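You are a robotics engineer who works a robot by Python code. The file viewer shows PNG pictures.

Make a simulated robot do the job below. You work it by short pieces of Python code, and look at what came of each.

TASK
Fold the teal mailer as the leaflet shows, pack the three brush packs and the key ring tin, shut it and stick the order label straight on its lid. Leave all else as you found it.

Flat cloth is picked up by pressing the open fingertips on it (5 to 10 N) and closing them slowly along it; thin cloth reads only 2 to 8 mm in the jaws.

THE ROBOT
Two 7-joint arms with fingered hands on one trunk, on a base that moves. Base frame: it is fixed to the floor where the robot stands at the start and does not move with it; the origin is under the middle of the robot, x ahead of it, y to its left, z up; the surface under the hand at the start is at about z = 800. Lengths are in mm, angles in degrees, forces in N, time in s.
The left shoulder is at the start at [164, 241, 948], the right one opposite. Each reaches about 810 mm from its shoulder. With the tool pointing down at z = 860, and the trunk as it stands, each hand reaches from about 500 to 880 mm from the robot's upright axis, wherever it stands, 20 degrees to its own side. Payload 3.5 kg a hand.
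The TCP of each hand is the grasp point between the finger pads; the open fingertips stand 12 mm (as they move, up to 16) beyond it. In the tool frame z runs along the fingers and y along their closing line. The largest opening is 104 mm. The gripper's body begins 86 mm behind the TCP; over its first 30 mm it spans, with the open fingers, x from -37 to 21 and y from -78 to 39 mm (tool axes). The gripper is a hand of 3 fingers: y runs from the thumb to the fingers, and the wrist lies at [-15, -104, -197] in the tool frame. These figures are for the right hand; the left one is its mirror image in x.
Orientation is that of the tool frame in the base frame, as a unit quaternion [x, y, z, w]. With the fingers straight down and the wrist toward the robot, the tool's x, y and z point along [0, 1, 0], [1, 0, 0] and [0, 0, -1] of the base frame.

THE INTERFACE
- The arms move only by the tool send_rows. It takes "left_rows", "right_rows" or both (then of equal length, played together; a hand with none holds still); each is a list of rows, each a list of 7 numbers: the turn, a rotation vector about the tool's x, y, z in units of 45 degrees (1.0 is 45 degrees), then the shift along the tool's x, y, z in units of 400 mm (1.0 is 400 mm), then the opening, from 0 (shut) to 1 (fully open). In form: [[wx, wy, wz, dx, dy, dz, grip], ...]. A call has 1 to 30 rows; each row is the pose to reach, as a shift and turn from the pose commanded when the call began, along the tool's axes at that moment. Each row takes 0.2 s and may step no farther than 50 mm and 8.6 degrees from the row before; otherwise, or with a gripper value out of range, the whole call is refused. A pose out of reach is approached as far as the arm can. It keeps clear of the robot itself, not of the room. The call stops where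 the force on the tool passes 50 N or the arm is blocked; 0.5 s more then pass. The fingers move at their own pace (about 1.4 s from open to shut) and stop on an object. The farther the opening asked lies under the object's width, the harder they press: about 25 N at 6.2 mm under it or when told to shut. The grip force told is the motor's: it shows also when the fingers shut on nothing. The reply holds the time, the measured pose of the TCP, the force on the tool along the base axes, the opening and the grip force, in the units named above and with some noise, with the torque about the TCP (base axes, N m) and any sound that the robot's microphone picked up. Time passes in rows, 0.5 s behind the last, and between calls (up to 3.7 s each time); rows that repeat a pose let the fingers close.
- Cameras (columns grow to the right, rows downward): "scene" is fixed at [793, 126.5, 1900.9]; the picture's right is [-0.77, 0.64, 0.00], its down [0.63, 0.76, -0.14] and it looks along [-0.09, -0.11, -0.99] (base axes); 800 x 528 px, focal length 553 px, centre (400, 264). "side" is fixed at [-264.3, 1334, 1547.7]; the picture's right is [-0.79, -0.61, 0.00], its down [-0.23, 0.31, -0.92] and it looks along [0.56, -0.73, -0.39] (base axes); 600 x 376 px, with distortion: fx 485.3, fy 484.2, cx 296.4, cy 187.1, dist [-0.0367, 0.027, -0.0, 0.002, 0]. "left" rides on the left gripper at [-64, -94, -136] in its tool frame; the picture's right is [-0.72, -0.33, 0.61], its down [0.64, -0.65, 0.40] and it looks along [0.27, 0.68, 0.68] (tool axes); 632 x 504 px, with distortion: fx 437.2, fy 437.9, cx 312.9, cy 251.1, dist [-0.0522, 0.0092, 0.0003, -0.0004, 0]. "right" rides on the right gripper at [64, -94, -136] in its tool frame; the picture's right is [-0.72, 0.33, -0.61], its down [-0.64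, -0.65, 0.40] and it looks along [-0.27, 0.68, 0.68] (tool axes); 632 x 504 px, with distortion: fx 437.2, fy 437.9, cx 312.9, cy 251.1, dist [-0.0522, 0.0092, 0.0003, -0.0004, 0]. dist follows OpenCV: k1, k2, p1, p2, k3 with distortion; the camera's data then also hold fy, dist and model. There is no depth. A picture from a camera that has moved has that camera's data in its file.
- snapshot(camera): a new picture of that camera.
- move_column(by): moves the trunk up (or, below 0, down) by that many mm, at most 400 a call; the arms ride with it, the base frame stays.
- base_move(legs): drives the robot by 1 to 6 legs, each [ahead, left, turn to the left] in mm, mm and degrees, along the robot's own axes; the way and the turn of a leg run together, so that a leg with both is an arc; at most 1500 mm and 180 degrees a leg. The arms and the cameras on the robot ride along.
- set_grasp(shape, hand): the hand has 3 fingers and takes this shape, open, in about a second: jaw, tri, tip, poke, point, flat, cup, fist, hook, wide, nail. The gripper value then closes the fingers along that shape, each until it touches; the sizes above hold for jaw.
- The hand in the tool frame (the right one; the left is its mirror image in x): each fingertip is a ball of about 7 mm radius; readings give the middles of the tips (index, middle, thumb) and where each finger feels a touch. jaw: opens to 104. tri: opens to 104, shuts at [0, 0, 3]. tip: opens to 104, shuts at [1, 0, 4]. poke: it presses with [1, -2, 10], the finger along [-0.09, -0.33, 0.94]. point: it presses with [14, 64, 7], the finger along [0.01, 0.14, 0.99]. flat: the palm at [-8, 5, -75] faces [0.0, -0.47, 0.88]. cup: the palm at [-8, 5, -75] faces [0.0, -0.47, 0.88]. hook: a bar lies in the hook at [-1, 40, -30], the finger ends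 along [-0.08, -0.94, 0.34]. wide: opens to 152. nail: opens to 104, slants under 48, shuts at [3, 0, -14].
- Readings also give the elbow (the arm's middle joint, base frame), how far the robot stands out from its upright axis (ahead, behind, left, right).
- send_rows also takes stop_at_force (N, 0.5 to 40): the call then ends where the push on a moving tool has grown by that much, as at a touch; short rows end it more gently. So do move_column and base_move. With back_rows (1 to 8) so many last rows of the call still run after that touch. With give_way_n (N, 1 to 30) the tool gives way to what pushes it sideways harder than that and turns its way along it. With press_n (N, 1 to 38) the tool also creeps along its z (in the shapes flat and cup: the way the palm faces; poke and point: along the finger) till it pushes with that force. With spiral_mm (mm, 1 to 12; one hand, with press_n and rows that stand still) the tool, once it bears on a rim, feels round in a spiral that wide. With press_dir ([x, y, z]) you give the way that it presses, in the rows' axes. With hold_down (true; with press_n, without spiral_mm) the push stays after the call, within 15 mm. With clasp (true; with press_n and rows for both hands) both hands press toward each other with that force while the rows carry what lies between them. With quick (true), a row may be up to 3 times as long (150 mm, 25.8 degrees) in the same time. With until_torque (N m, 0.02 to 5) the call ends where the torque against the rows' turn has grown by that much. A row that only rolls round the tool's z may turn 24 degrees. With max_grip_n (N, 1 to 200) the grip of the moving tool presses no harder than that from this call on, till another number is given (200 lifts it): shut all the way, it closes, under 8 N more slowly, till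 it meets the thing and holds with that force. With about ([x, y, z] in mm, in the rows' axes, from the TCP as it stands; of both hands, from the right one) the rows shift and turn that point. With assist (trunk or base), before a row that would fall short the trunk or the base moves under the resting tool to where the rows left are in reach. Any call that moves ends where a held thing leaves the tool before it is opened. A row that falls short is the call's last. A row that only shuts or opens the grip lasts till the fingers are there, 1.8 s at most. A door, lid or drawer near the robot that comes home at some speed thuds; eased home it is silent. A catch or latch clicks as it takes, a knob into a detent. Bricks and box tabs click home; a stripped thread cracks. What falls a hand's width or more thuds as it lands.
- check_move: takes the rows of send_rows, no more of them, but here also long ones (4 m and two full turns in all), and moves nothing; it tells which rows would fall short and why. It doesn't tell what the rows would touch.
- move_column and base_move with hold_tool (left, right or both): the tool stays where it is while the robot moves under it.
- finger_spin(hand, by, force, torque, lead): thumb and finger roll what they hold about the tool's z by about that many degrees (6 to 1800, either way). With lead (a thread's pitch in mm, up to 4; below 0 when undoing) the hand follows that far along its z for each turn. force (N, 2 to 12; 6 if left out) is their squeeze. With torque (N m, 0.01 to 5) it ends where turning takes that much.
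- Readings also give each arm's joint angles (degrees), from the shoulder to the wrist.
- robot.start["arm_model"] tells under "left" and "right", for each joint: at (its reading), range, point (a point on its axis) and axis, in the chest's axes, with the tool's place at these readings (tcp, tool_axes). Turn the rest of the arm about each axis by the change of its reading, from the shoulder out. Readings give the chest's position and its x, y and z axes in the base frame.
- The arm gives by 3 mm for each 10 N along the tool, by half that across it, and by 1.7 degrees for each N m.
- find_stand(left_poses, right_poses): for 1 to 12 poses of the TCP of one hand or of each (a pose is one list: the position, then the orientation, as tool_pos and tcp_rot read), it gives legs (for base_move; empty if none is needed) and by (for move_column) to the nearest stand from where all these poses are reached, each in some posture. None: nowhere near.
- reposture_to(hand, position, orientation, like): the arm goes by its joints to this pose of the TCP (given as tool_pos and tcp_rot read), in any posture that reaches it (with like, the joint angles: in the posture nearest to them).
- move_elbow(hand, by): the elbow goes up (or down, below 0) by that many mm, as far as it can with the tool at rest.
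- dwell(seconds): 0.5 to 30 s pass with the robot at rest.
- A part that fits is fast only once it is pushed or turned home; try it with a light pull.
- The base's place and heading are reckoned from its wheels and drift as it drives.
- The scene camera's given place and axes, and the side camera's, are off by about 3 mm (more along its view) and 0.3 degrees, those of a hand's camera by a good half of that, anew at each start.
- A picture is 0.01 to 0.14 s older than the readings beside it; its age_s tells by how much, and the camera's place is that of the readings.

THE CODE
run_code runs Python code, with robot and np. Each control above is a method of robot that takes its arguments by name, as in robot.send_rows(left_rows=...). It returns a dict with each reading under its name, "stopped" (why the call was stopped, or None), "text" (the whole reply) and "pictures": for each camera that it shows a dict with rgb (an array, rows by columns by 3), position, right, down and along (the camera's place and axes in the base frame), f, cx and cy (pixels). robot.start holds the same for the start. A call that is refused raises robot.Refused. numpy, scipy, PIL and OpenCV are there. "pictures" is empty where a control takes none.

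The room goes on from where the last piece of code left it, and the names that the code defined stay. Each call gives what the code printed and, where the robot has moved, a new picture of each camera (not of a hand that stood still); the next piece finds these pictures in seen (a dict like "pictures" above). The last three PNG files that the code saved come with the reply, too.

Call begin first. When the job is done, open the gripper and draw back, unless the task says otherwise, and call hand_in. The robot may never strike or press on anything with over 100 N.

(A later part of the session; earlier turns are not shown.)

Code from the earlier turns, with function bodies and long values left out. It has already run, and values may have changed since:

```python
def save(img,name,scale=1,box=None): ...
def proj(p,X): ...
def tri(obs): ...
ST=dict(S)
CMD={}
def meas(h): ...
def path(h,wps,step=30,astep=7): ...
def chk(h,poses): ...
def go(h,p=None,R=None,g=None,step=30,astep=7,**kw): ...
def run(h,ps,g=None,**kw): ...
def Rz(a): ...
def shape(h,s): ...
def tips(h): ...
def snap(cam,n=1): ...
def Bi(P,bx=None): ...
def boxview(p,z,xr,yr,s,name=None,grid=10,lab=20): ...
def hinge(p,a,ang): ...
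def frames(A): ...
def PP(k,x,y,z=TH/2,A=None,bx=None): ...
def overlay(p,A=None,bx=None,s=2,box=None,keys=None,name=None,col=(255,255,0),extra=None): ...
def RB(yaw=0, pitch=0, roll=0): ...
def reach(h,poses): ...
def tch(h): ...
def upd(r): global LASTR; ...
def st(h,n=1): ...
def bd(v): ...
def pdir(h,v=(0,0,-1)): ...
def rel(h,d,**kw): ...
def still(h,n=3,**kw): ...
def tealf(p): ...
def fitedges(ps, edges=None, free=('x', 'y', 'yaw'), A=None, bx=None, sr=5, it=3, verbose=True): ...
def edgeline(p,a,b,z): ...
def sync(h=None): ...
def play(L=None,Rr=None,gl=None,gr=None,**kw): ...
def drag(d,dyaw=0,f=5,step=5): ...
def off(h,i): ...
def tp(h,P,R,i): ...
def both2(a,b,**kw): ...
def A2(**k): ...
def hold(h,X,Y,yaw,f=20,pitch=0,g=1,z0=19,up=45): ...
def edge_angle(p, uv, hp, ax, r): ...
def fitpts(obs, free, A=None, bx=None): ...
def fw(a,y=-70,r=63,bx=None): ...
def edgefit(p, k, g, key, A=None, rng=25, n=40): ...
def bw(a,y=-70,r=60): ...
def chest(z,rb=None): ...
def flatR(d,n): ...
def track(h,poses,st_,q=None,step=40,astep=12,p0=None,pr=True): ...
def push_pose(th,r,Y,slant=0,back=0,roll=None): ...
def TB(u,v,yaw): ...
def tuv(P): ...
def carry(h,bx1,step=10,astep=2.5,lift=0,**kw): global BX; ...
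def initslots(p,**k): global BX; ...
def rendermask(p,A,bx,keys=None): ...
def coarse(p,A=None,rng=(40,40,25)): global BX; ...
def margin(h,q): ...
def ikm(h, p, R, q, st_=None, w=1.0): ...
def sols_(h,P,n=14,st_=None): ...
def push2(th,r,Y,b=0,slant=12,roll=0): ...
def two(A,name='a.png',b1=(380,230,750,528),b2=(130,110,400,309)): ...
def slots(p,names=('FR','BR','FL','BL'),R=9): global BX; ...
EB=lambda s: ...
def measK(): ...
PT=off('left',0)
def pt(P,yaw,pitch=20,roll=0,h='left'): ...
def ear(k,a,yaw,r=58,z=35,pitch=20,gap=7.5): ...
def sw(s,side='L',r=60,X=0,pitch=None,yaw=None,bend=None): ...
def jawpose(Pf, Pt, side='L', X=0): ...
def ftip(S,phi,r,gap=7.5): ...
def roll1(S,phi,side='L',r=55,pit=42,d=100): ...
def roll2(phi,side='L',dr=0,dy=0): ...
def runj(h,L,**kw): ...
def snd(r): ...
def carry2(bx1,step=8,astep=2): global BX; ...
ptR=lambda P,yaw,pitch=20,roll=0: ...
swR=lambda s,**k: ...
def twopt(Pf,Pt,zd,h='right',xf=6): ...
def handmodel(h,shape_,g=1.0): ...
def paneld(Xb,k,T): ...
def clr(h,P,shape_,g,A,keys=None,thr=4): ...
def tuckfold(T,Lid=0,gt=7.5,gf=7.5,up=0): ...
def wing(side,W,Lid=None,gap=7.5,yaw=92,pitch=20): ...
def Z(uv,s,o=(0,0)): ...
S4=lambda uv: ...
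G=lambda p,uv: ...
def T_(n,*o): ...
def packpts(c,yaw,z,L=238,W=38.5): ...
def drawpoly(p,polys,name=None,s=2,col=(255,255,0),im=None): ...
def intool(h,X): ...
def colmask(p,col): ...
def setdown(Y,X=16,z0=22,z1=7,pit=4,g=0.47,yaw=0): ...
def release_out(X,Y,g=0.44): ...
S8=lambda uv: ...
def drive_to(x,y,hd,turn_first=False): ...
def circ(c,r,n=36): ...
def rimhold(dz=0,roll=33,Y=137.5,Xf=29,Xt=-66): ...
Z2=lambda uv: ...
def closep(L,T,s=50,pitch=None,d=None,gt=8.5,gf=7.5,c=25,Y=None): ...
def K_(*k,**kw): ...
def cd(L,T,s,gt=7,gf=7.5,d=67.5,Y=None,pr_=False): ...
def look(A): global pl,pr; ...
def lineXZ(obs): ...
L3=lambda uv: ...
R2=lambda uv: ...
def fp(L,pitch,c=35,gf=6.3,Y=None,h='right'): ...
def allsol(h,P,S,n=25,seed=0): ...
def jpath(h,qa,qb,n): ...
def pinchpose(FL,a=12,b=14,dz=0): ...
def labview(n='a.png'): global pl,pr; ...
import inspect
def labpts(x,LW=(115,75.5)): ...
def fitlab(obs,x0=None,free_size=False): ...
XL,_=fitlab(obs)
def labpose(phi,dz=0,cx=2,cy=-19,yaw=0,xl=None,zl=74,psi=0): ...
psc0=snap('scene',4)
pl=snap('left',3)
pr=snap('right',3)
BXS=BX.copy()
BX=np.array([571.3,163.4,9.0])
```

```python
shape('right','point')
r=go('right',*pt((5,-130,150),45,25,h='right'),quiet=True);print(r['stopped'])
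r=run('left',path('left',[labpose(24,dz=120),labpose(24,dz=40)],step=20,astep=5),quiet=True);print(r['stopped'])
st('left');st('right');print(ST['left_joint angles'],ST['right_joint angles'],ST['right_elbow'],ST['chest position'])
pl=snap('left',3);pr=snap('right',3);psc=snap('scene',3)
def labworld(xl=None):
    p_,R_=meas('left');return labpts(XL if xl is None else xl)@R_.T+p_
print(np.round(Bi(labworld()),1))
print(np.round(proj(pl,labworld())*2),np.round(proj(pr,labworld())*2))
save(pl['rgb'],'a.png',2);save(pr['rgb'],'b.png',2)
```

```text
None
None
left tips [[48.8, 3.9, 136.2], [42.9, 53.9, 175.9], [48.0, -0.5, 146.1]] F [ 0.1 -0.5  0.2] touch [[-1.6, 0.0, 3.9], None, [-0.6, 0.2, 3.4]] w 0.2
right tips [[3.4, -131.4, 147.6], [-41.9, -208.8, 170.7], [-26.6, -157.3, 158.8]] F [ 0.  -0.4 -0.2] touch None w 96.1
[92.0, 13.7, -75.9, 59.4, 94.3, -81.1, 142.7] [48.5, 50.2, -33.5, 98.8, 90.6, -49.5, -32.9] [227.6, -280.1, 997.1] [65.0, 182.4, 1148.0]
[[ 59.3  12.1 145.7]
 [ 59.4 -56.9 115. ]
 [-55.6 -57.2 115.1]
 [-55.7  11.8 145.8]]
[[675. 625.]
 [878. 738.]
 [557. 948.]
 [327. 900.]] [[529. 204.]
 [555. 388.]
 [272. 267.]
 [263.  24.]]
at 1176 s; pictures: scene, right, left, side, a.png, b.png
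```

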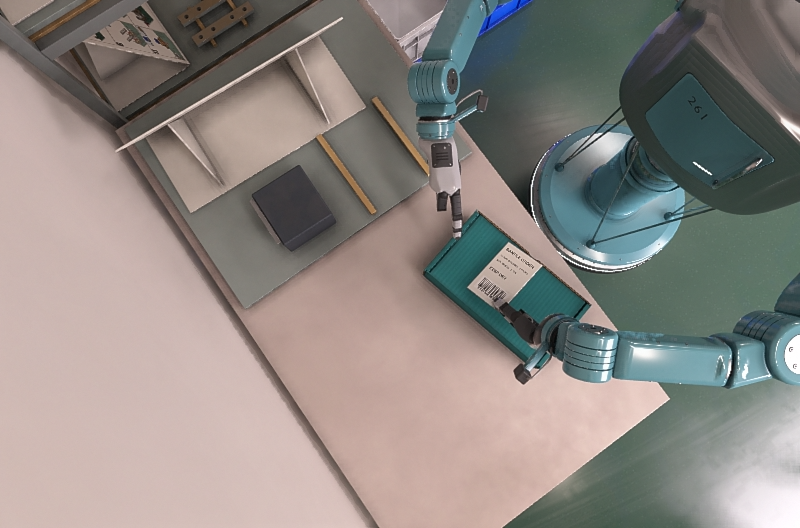

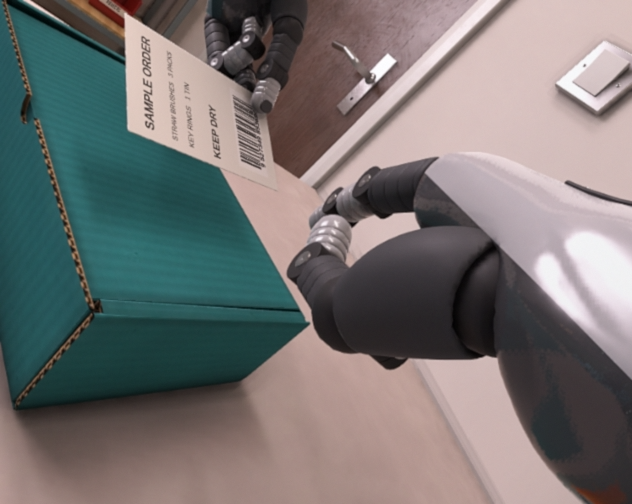

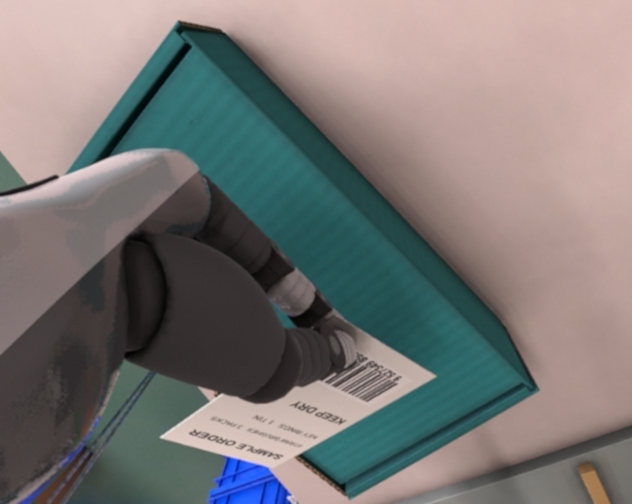

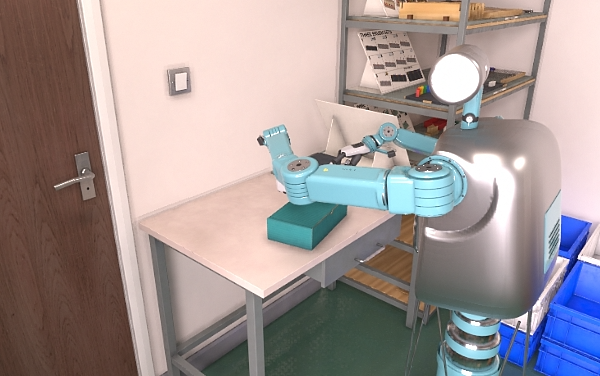

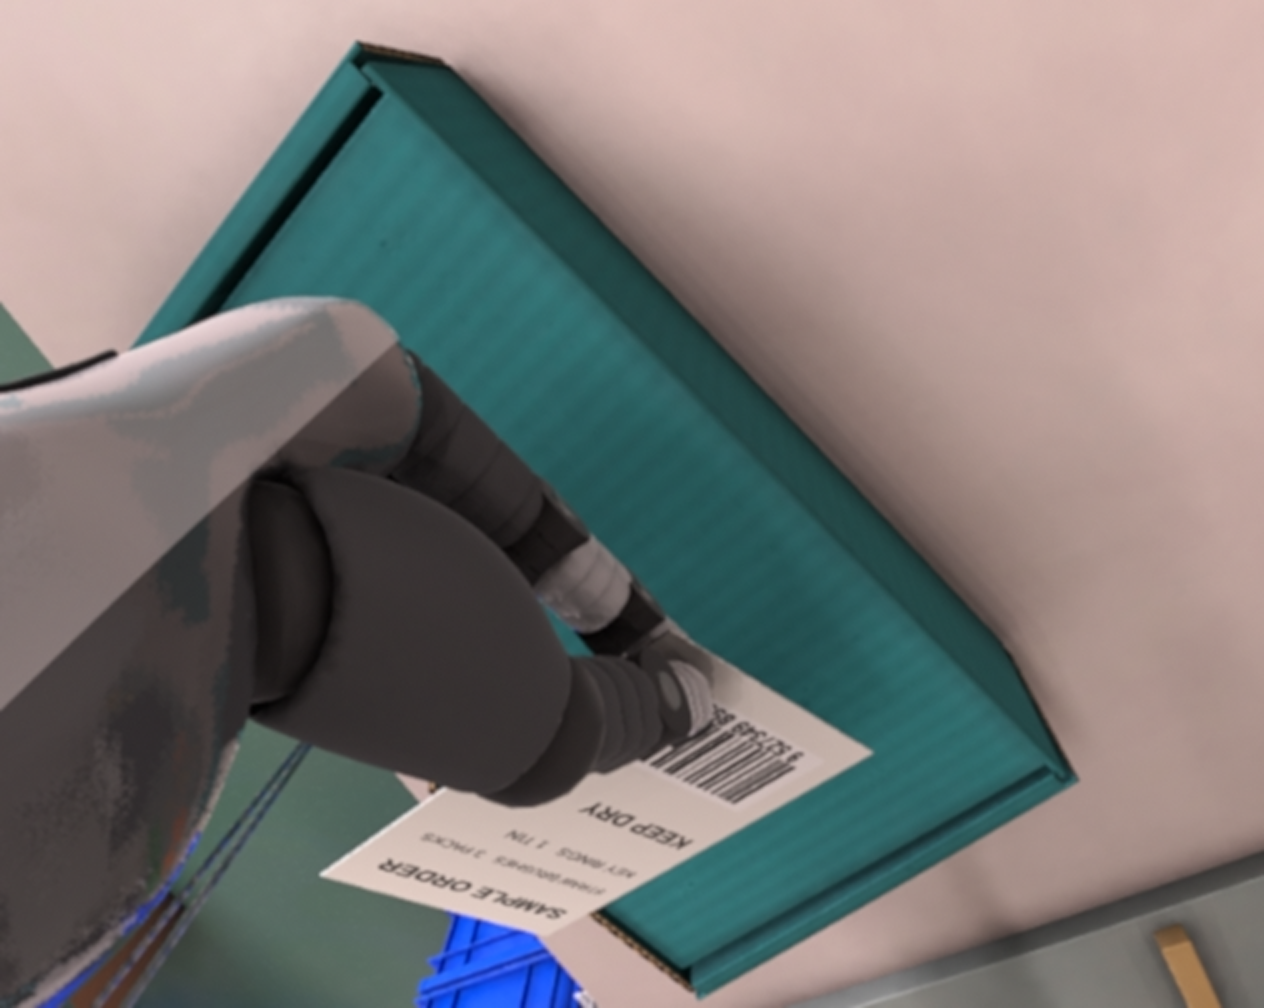

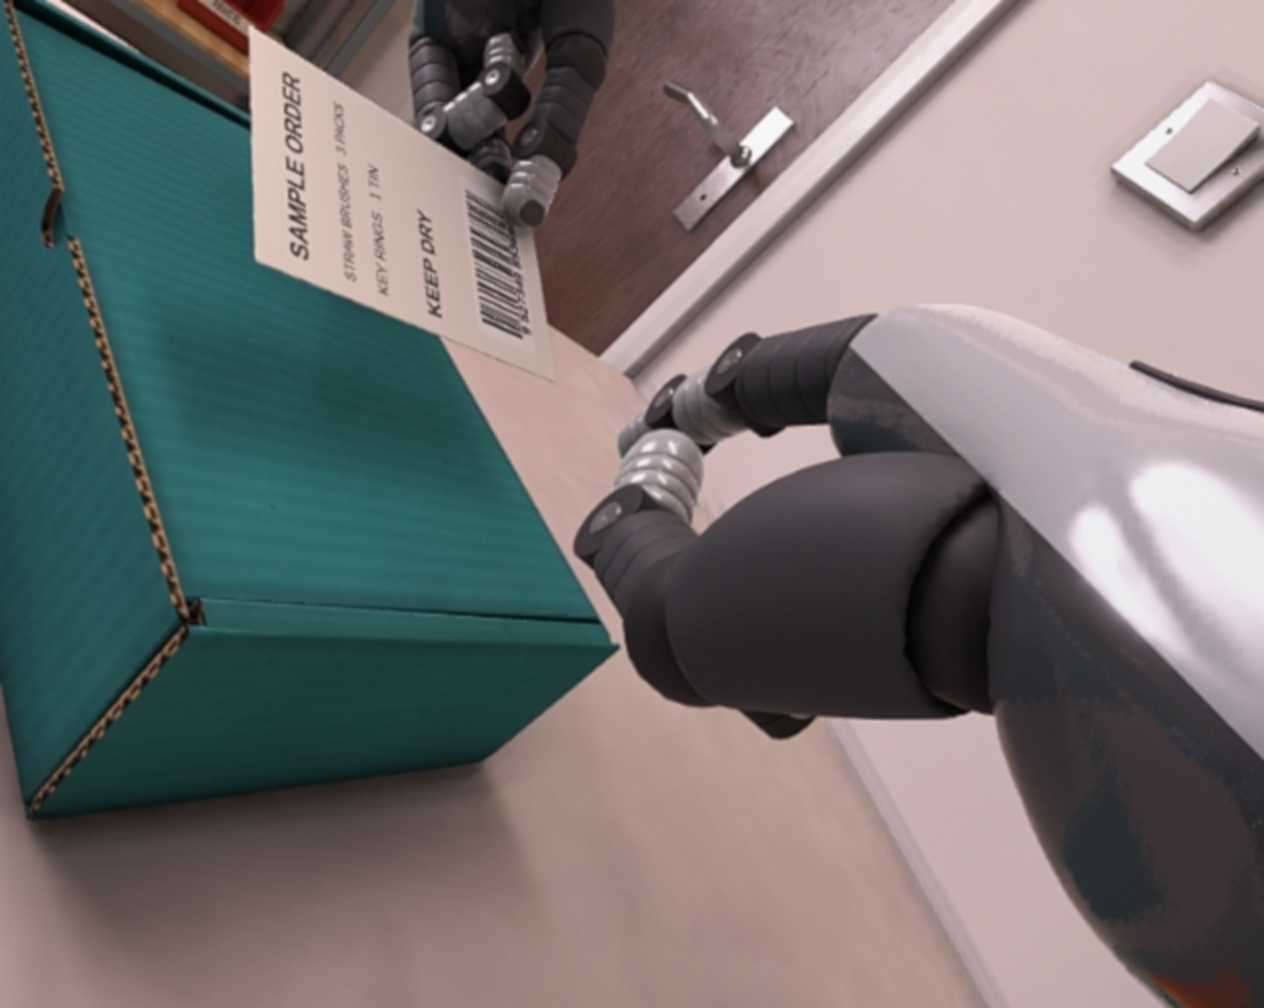

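```python
obs=[(pl,1,Z((873,752),2),1),(pl,2,Z((552,936),2),1),(pl,3,Z((320,875),2),1),
     (pr,1,Z((555,380),2),1),(pr,2,Z((255,260),2),1),(pr,3,Z((250,25),2),1)]
for o,fs in ((obs,False),(obs,True),(obs[:3],False),(obs[3:],False)):
    x,r=fitlab(o,free_size=fs);print(np.round(x[:3],1),np.round(np.degrees(x[3:6]),1),np.round(x[6:],1),r);print(np.round(Bi(labworld(x[:6])),1).tolist())
boxview(pl,74,(-110,110),(-165,165),3,'b.png')
boxview(pr,74,(-110,110),(-165,165),3,'c.png')
save(psc['rgb'],'a.png',5,(410,195,610,375))
```

```text
[46.2  1.7 30.8] [ 8.  -2.5  6.8] [] [ 0.7 -0.9 -3.2  0.4 -1.1  0.9  1.4  0.8  0.9  1.3 -0.8  1.2  0.1]
[[58.5, 12.8, 146.5], [57.5, -57.1, 117.8], [-57.3, -53.5, 112.8], [-56.4, 16.4, 141.5]]
[46.4  1.7 30.8] [ 8.  -2.4  6.8] [113.8  75.8] [-0.5 -0.  -2.7  0.1 -1.1  0.6  0.6  0.7  1.5  1.6 -0.1  1.2  0.2]
[[58.3, 12.8, 146.5], [57.3, -57.0, 117.8], [-57.5, -53.3, 112.8], [-56.5, 16.5, 141.6]]
[47.2  2.  30.5] [ 9.4 -4.8  7.7] [] [-0.  -0.  -0.1  0.1  0.1 -0.   0.3]
[[56.0, 15.3, 147.4], [58.0, -55.2, 120.4], [-56.7, -55.2, 111.8], [-58.7, 15.3, 138.7]]
[45.5  2.7 29.4] [ 7.2 -2.3  6.9] [] [ 0.   0.  -0.   0.   0.  -0.  -0.1]
[[59.3, 14.1, 146.8], [58.1, -55.3, 117.0], [-56.7, -51.3, 112.1], [-55.5, 18.1, 141.8]]
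at 1176 s; pictures: b.png, c.png, a.png
```

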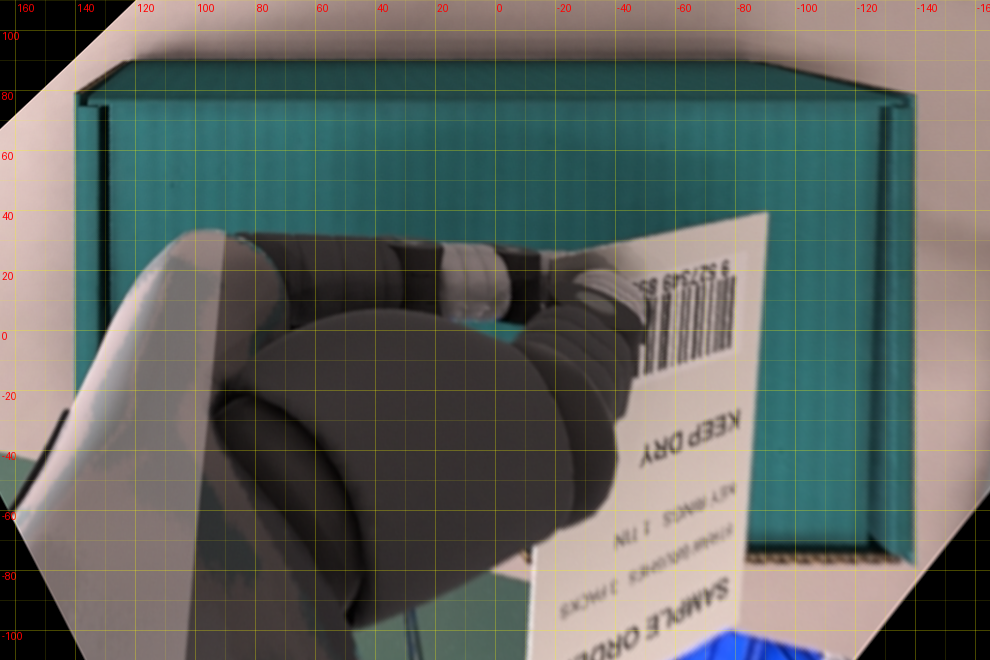

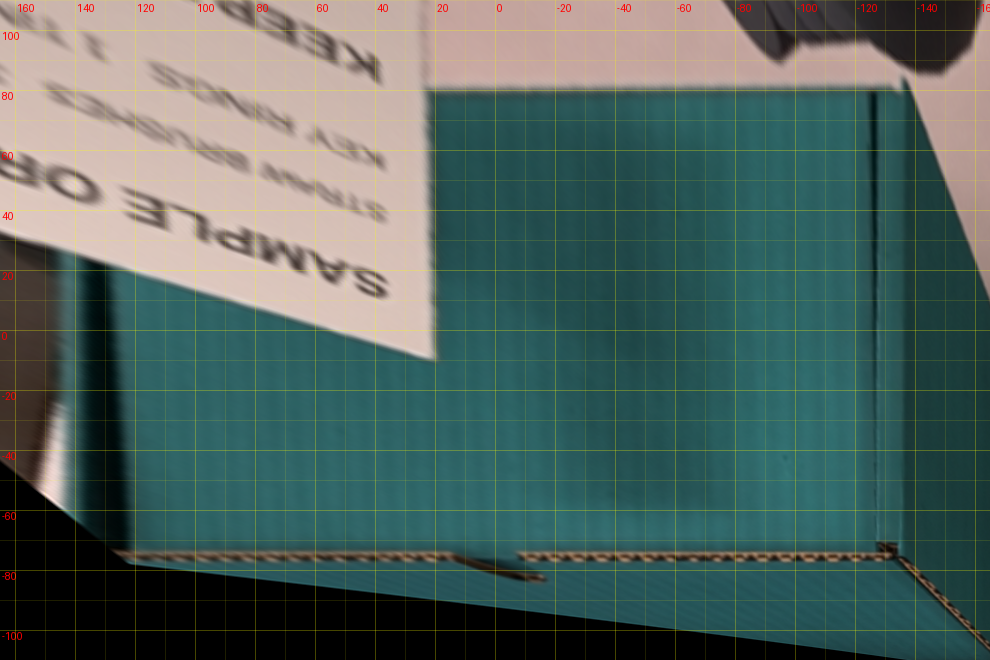

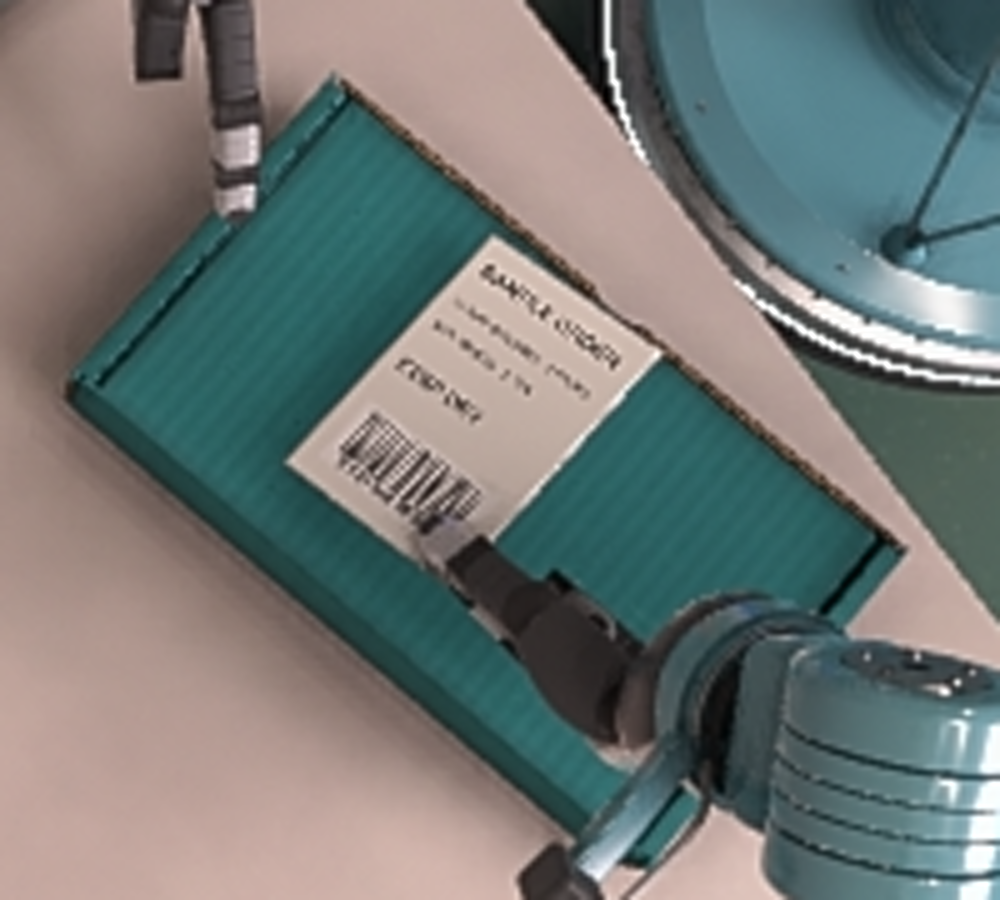

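```python
XL,_=fitlab(obs)
r=run('left',path('left',[labpose(23,dz=12)],step=6,astep=2),quiet=True,stop_at_force=3);print(r['stopped'])
pl=snap('left',3);pr=snap('right',3);psc=snap('scene',3)
print(np.round(Bi(labworld()),1))
print(np.round(proj(pl,labworld())*2),np.round(proj(pr,labworld())*2))
save(pl['rgb'],'a.png',2);save(pr['rgb'],'b.png',2)
st('left')
```

```text
None
[[ 57.9  13.  115.2]
 [ 58.  -56.6  85.9]
 [-57.  -56.7  86. ]
 [-57.1  12.9 115.2]]
[[667. 630.]
 [871. 751.]
 [545. 937.]
 [318. 878.]] [[473. 259.]
 [498. 440.]
 [202. 347.]
 [196. 107.]]
left tips [[48.1, 3.9, 105.3], [42.3, 53.4, 145.6], [47.9, -0.6, 115.2]] F [-0.4  0.2 -0.3] touch None w 0.2
at 1178 s; pictures: scene, left, side, a.png, b.png
```

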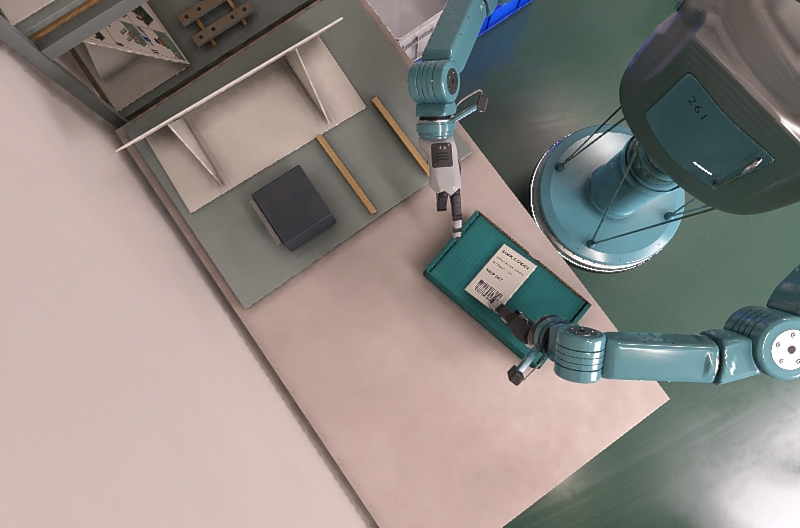

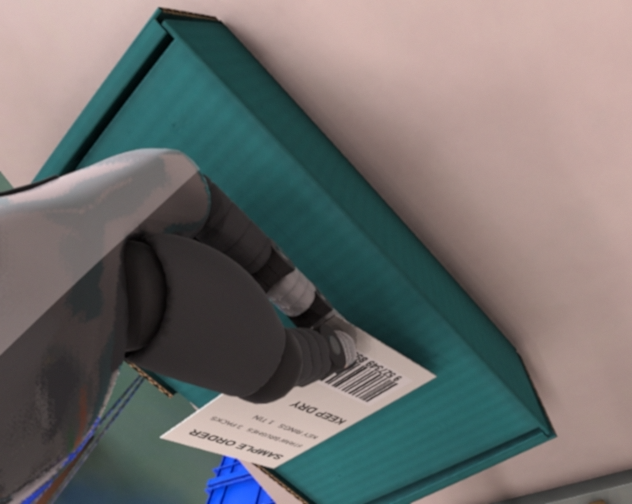

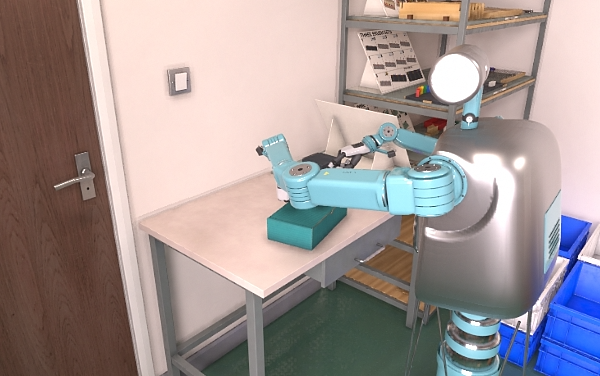

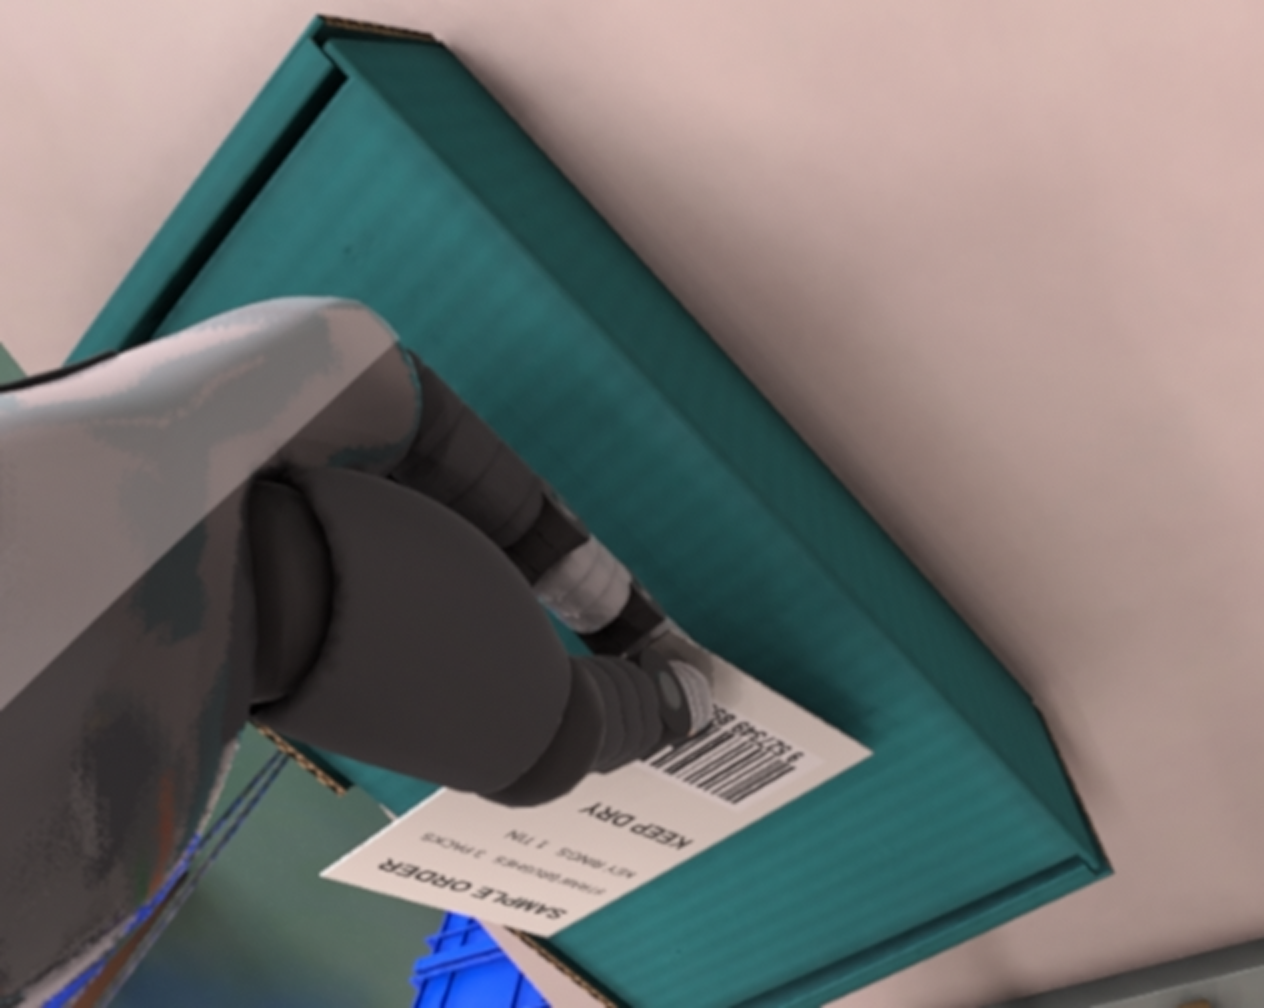

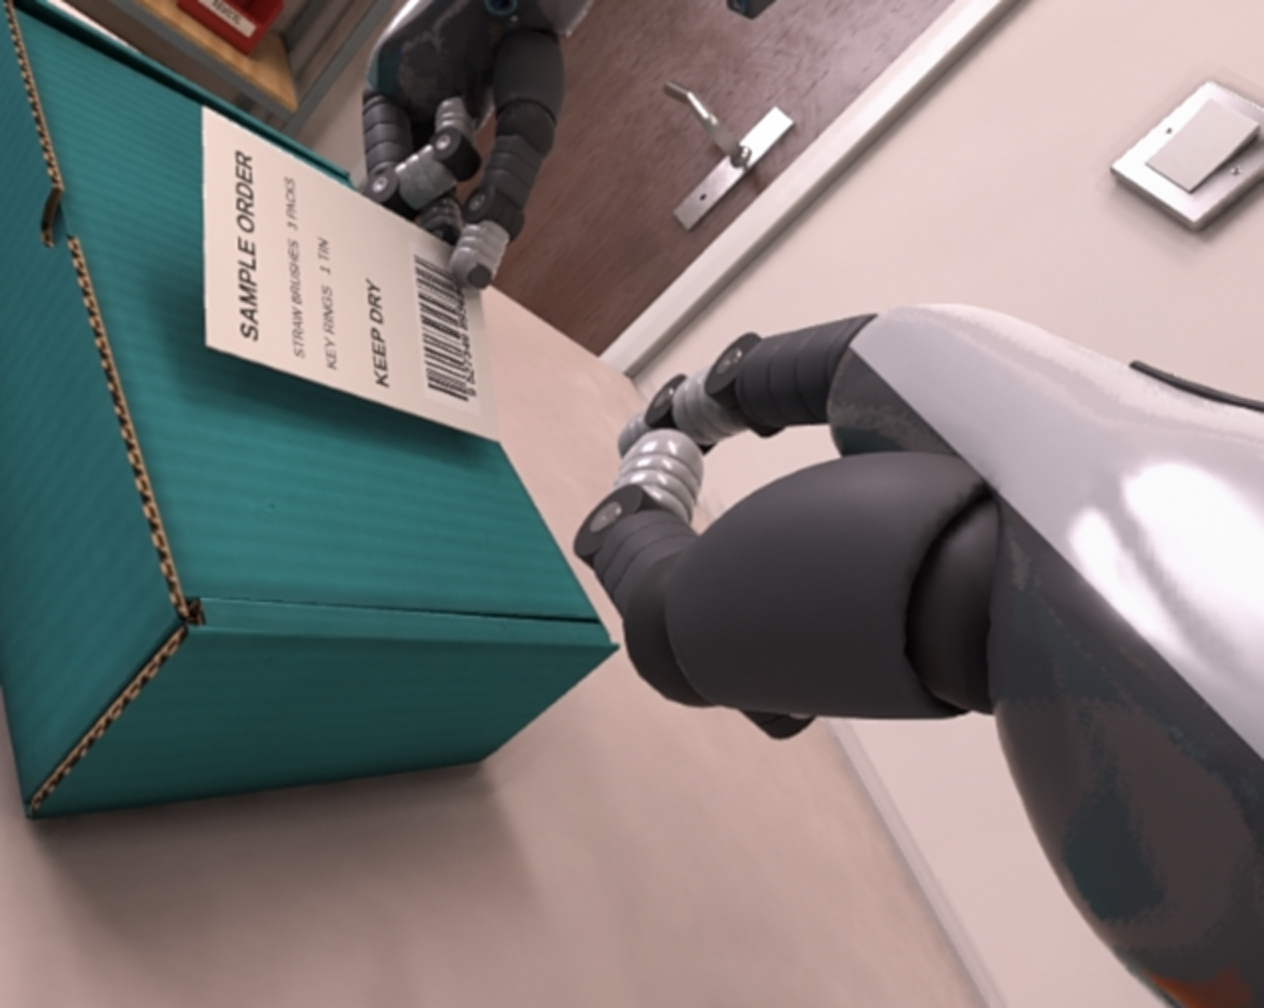

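```python
for a,b in [((873,752),(500,442)),((552,936),(207,346)),((320,875),(202,106))]:
    X,e=tri([(pl,Z(a,2)),(pr,Z(b,2))]);print(np.round(Bi(X),1),e)
def sview(p,z,name,xr=(-100,100),yr=(-160,160),s=4):
    global BX
    b=BX;BX=BXS
    try: boxview(p,z,xr,yr,s,name)
    finally: BX=b
sview(psc,86,'a.png')
boxview(pl,86,(-100,100),(-160,60),4,'b.png')
boxview(pr,86,(-100,100),(-160,60),4,'c.png')
```

```text
[ 58.3 -57.   86. ] [array([0.5, 0.1]), array([-0.3, -0.1])]
[-55.3 -56.8  86.4] [array([-1.4,  0.2]), array([1.1, 1.4])]
[-55.4  13.7 115.8] [array([-0.7,  0.3]), array([0.2, 0.6])]
at 1178 s; pictures: a.png, b.png, c.png
```

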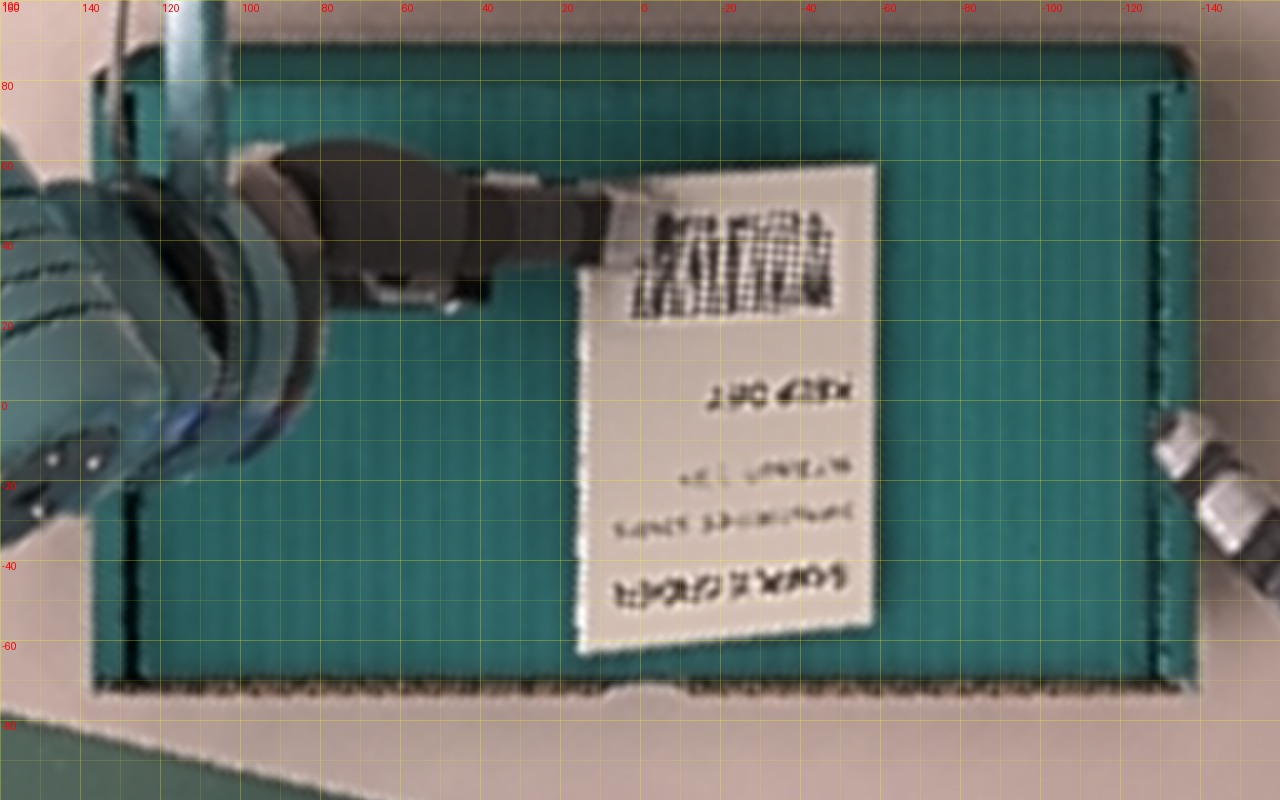

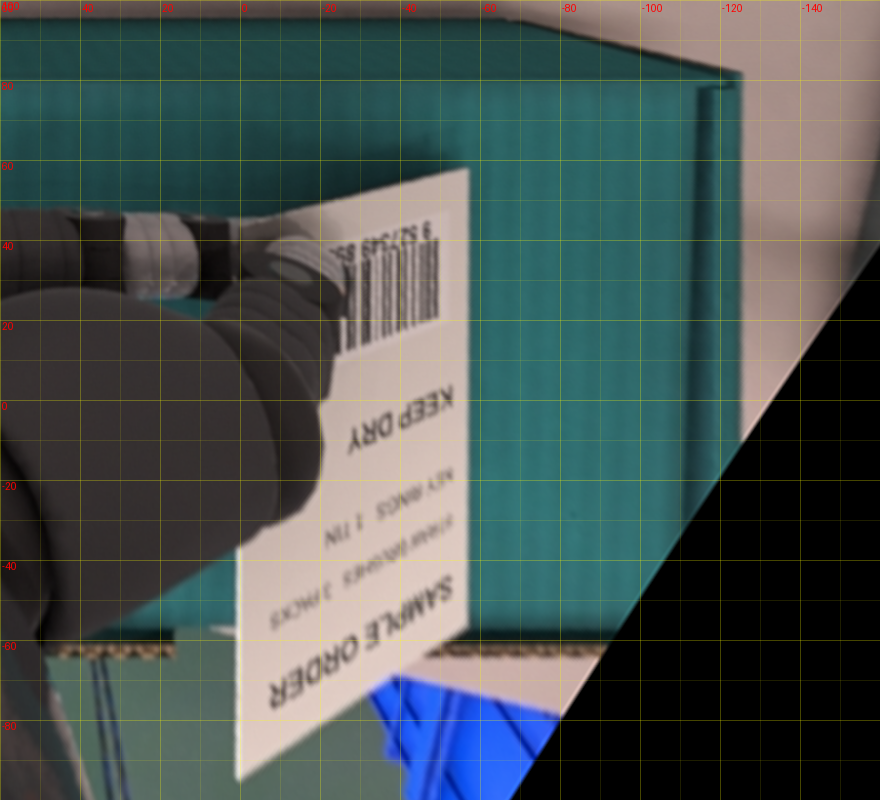

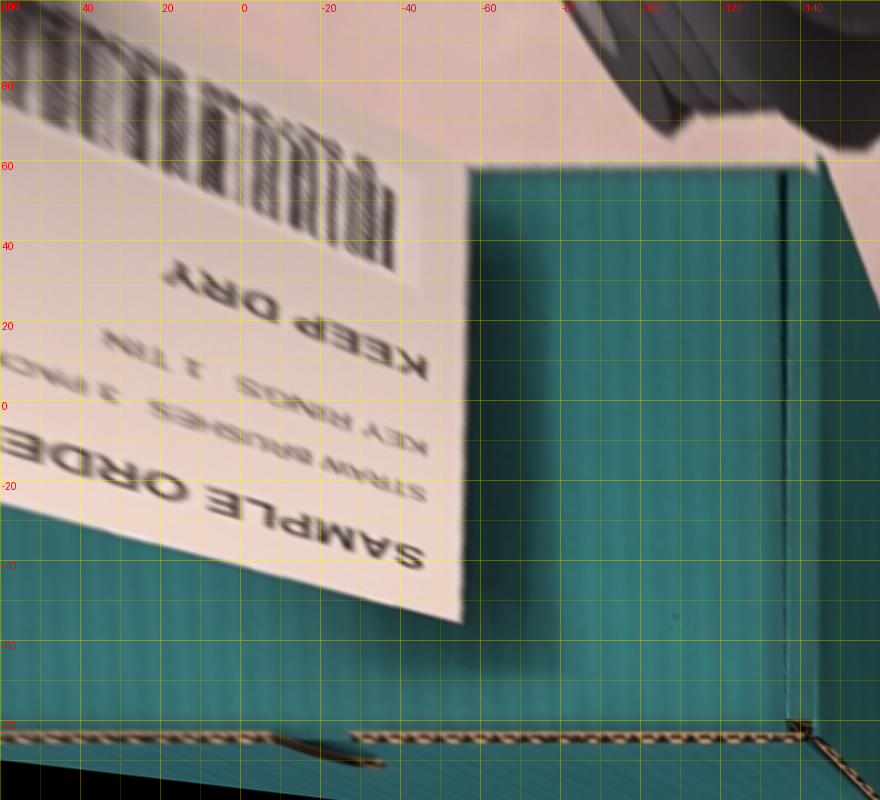

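```python
r=run('left',path('left',[labpose(22,dz=4,yaw=.3,psi=-1.1,cx=2.5),labpose(22,dz=0,yaw=.3,psi=-1.1,cx=2.5)],step=2,astep=1),quiet=True,stop_at_force=2);print(r['stopped']);snd(r)
pl=snap('left',3);pr=snap('right',3);psc=snap('scene',3)
print(np.round(Bi(labworld()),1))
print(np.round(proj(pl,labworld())*2),np.round(proj(pr,labworld())*2))
save(pl['rgb'],'a.png',2);save(pr['rgb'],'b.png',2)
sview(psc,74,'c.png')
st('left')
```

```text
None
[[ 58.4  13.3 103.3]
 [ 59.4 -56.6  74.9]
 [-55.6 -57.3  72.4]
 [-56.6  12.7 100.8]]
[[665. 625.]
 [868. 747.]
 [541. 932.]
 [314. 872.]] [[454. 281.]
 [481. 461.]
 [180. 387.]
 [171. 148.]]
left tips [[48.8, 4.0, 93.3], [41.9, 54.0, 132.9], [48.4, -0.3, 103.3]] F [0.2 0.6 0.3] touch None w 0.2
at 1180 s; pictures: scene, left, side, a.png, b.png, c.png
```

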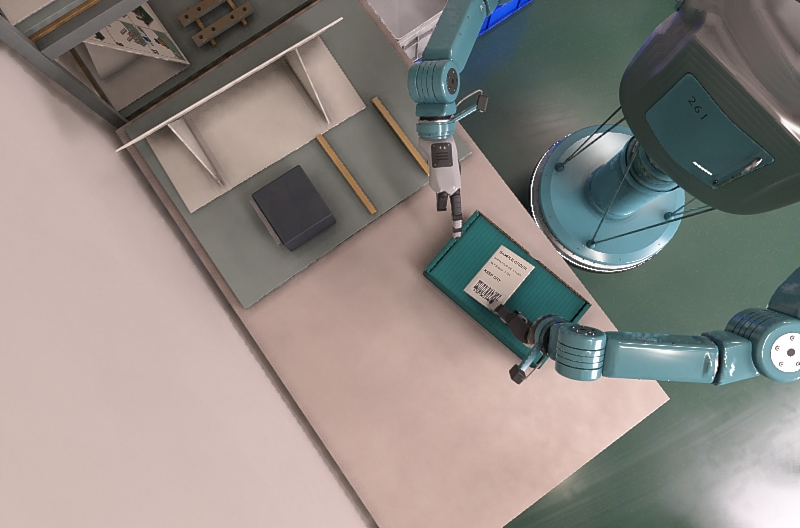

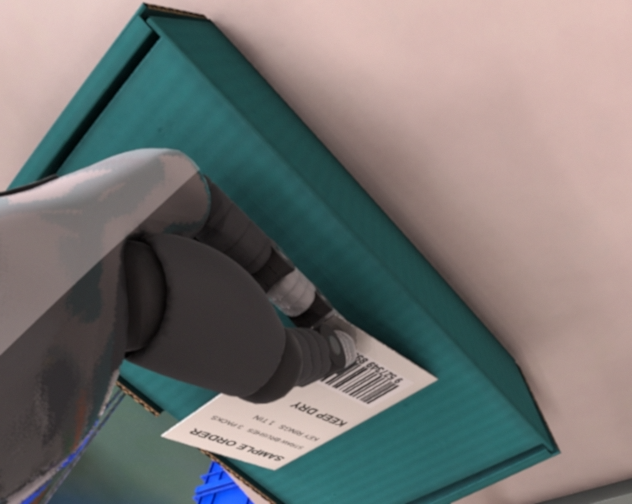

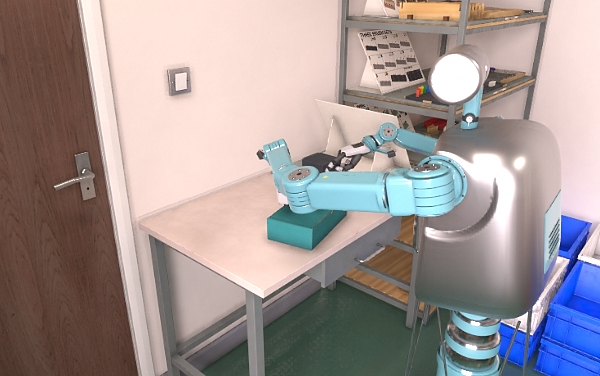

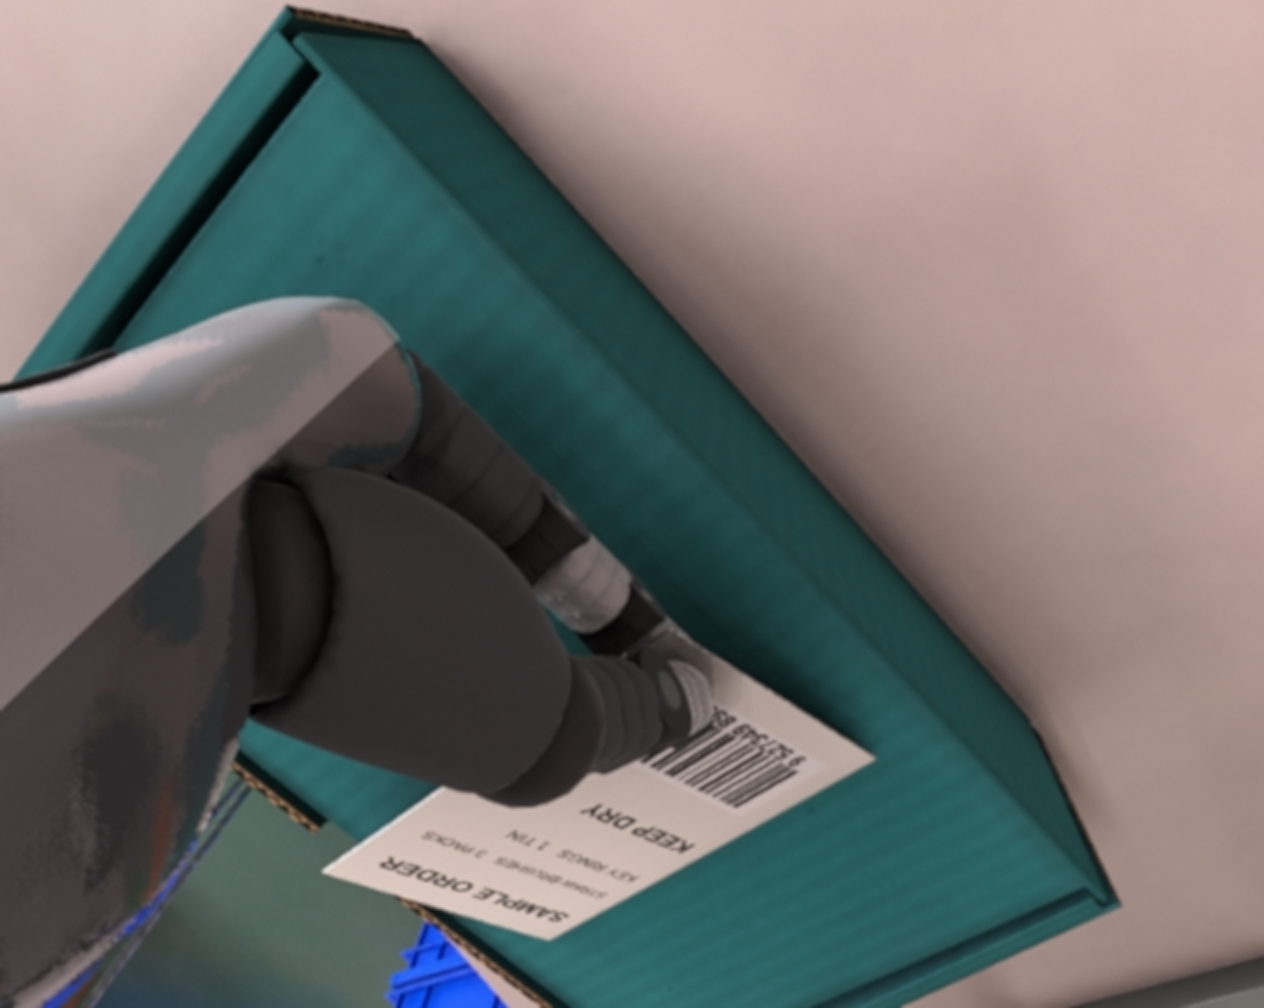

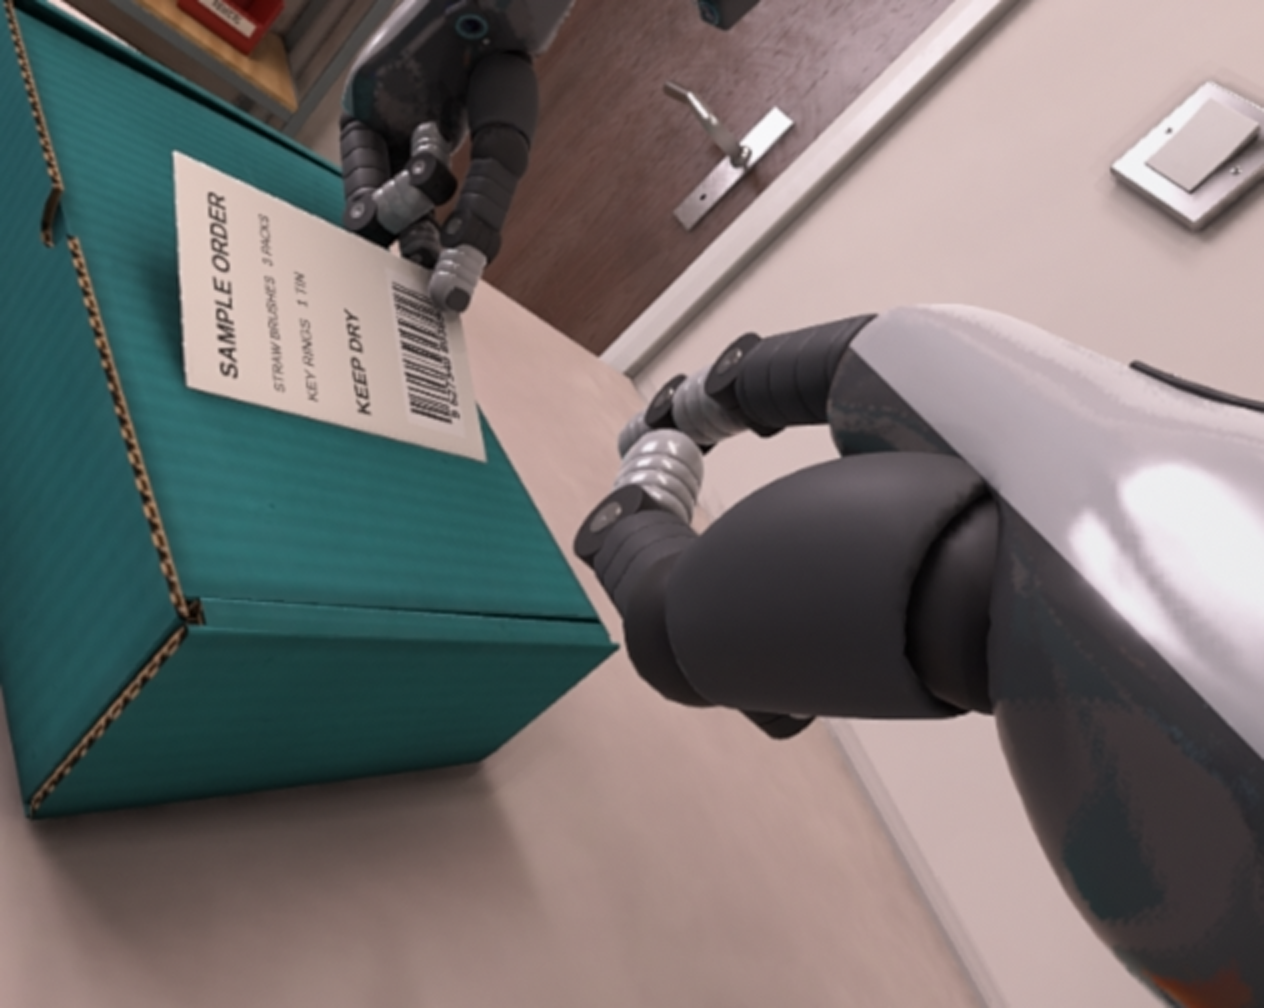

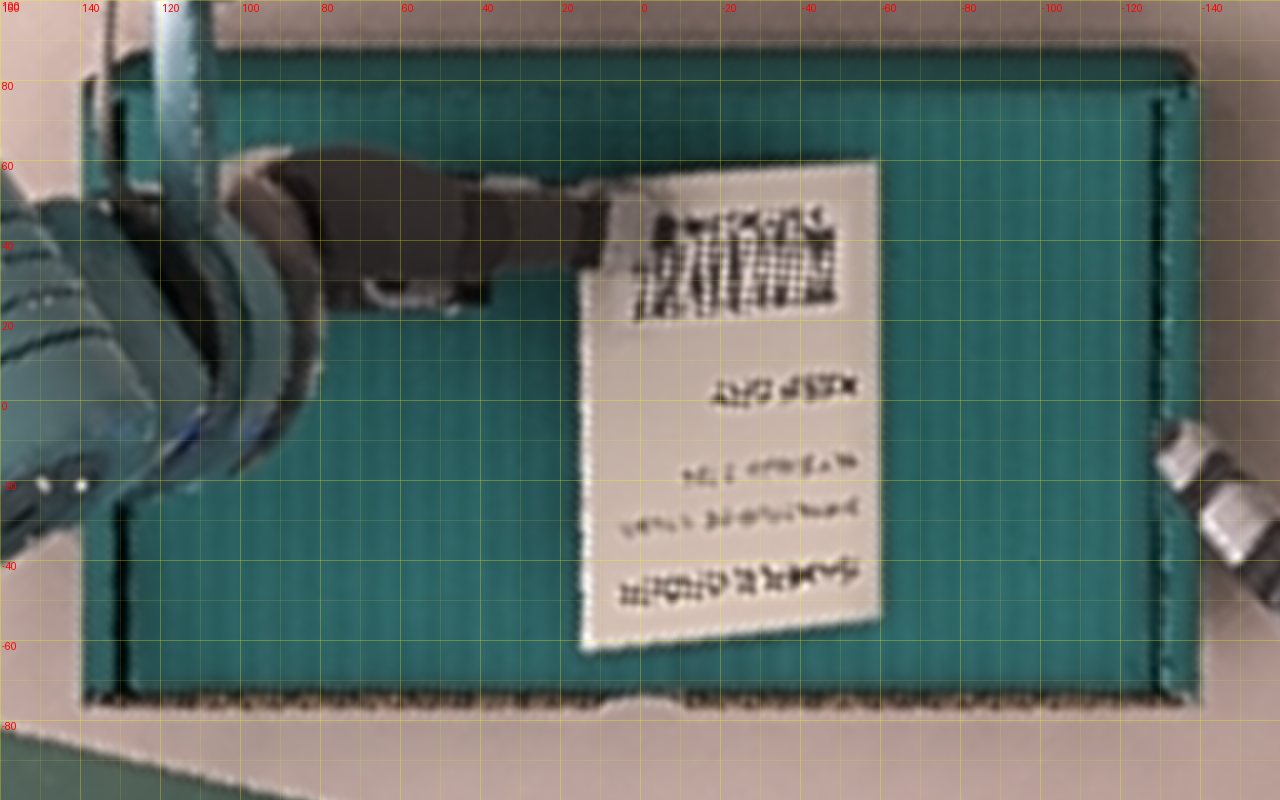

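```python
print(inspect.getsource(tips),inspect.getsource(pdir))
r=run('right',path('right',[pt((12,-75,125),45,25,h='right'),pt((12,-50,100),45,25,h='right')],step=12),quiet=True,stop_at_force=3);print(r['stopped']);st('right')
pl=snap('left',2);pr=snap('right',2);psc=snap('scene',2)
save(pl['rgb'],'a.png',2);save(pr['rgb'],'b.png',2)
sview(psc,95,'c.png')
```

```text
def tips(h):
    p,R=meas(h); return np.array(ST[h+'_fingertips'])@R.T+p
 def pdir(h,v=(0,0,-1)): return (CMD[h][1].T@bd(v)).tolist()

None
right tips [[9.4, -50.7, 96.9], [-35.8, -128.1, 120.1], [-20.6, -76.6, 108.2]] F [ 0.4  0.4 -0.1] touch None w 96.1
at 1184 s; pictures: scene, right, side, a.png, b.png, c.png
```

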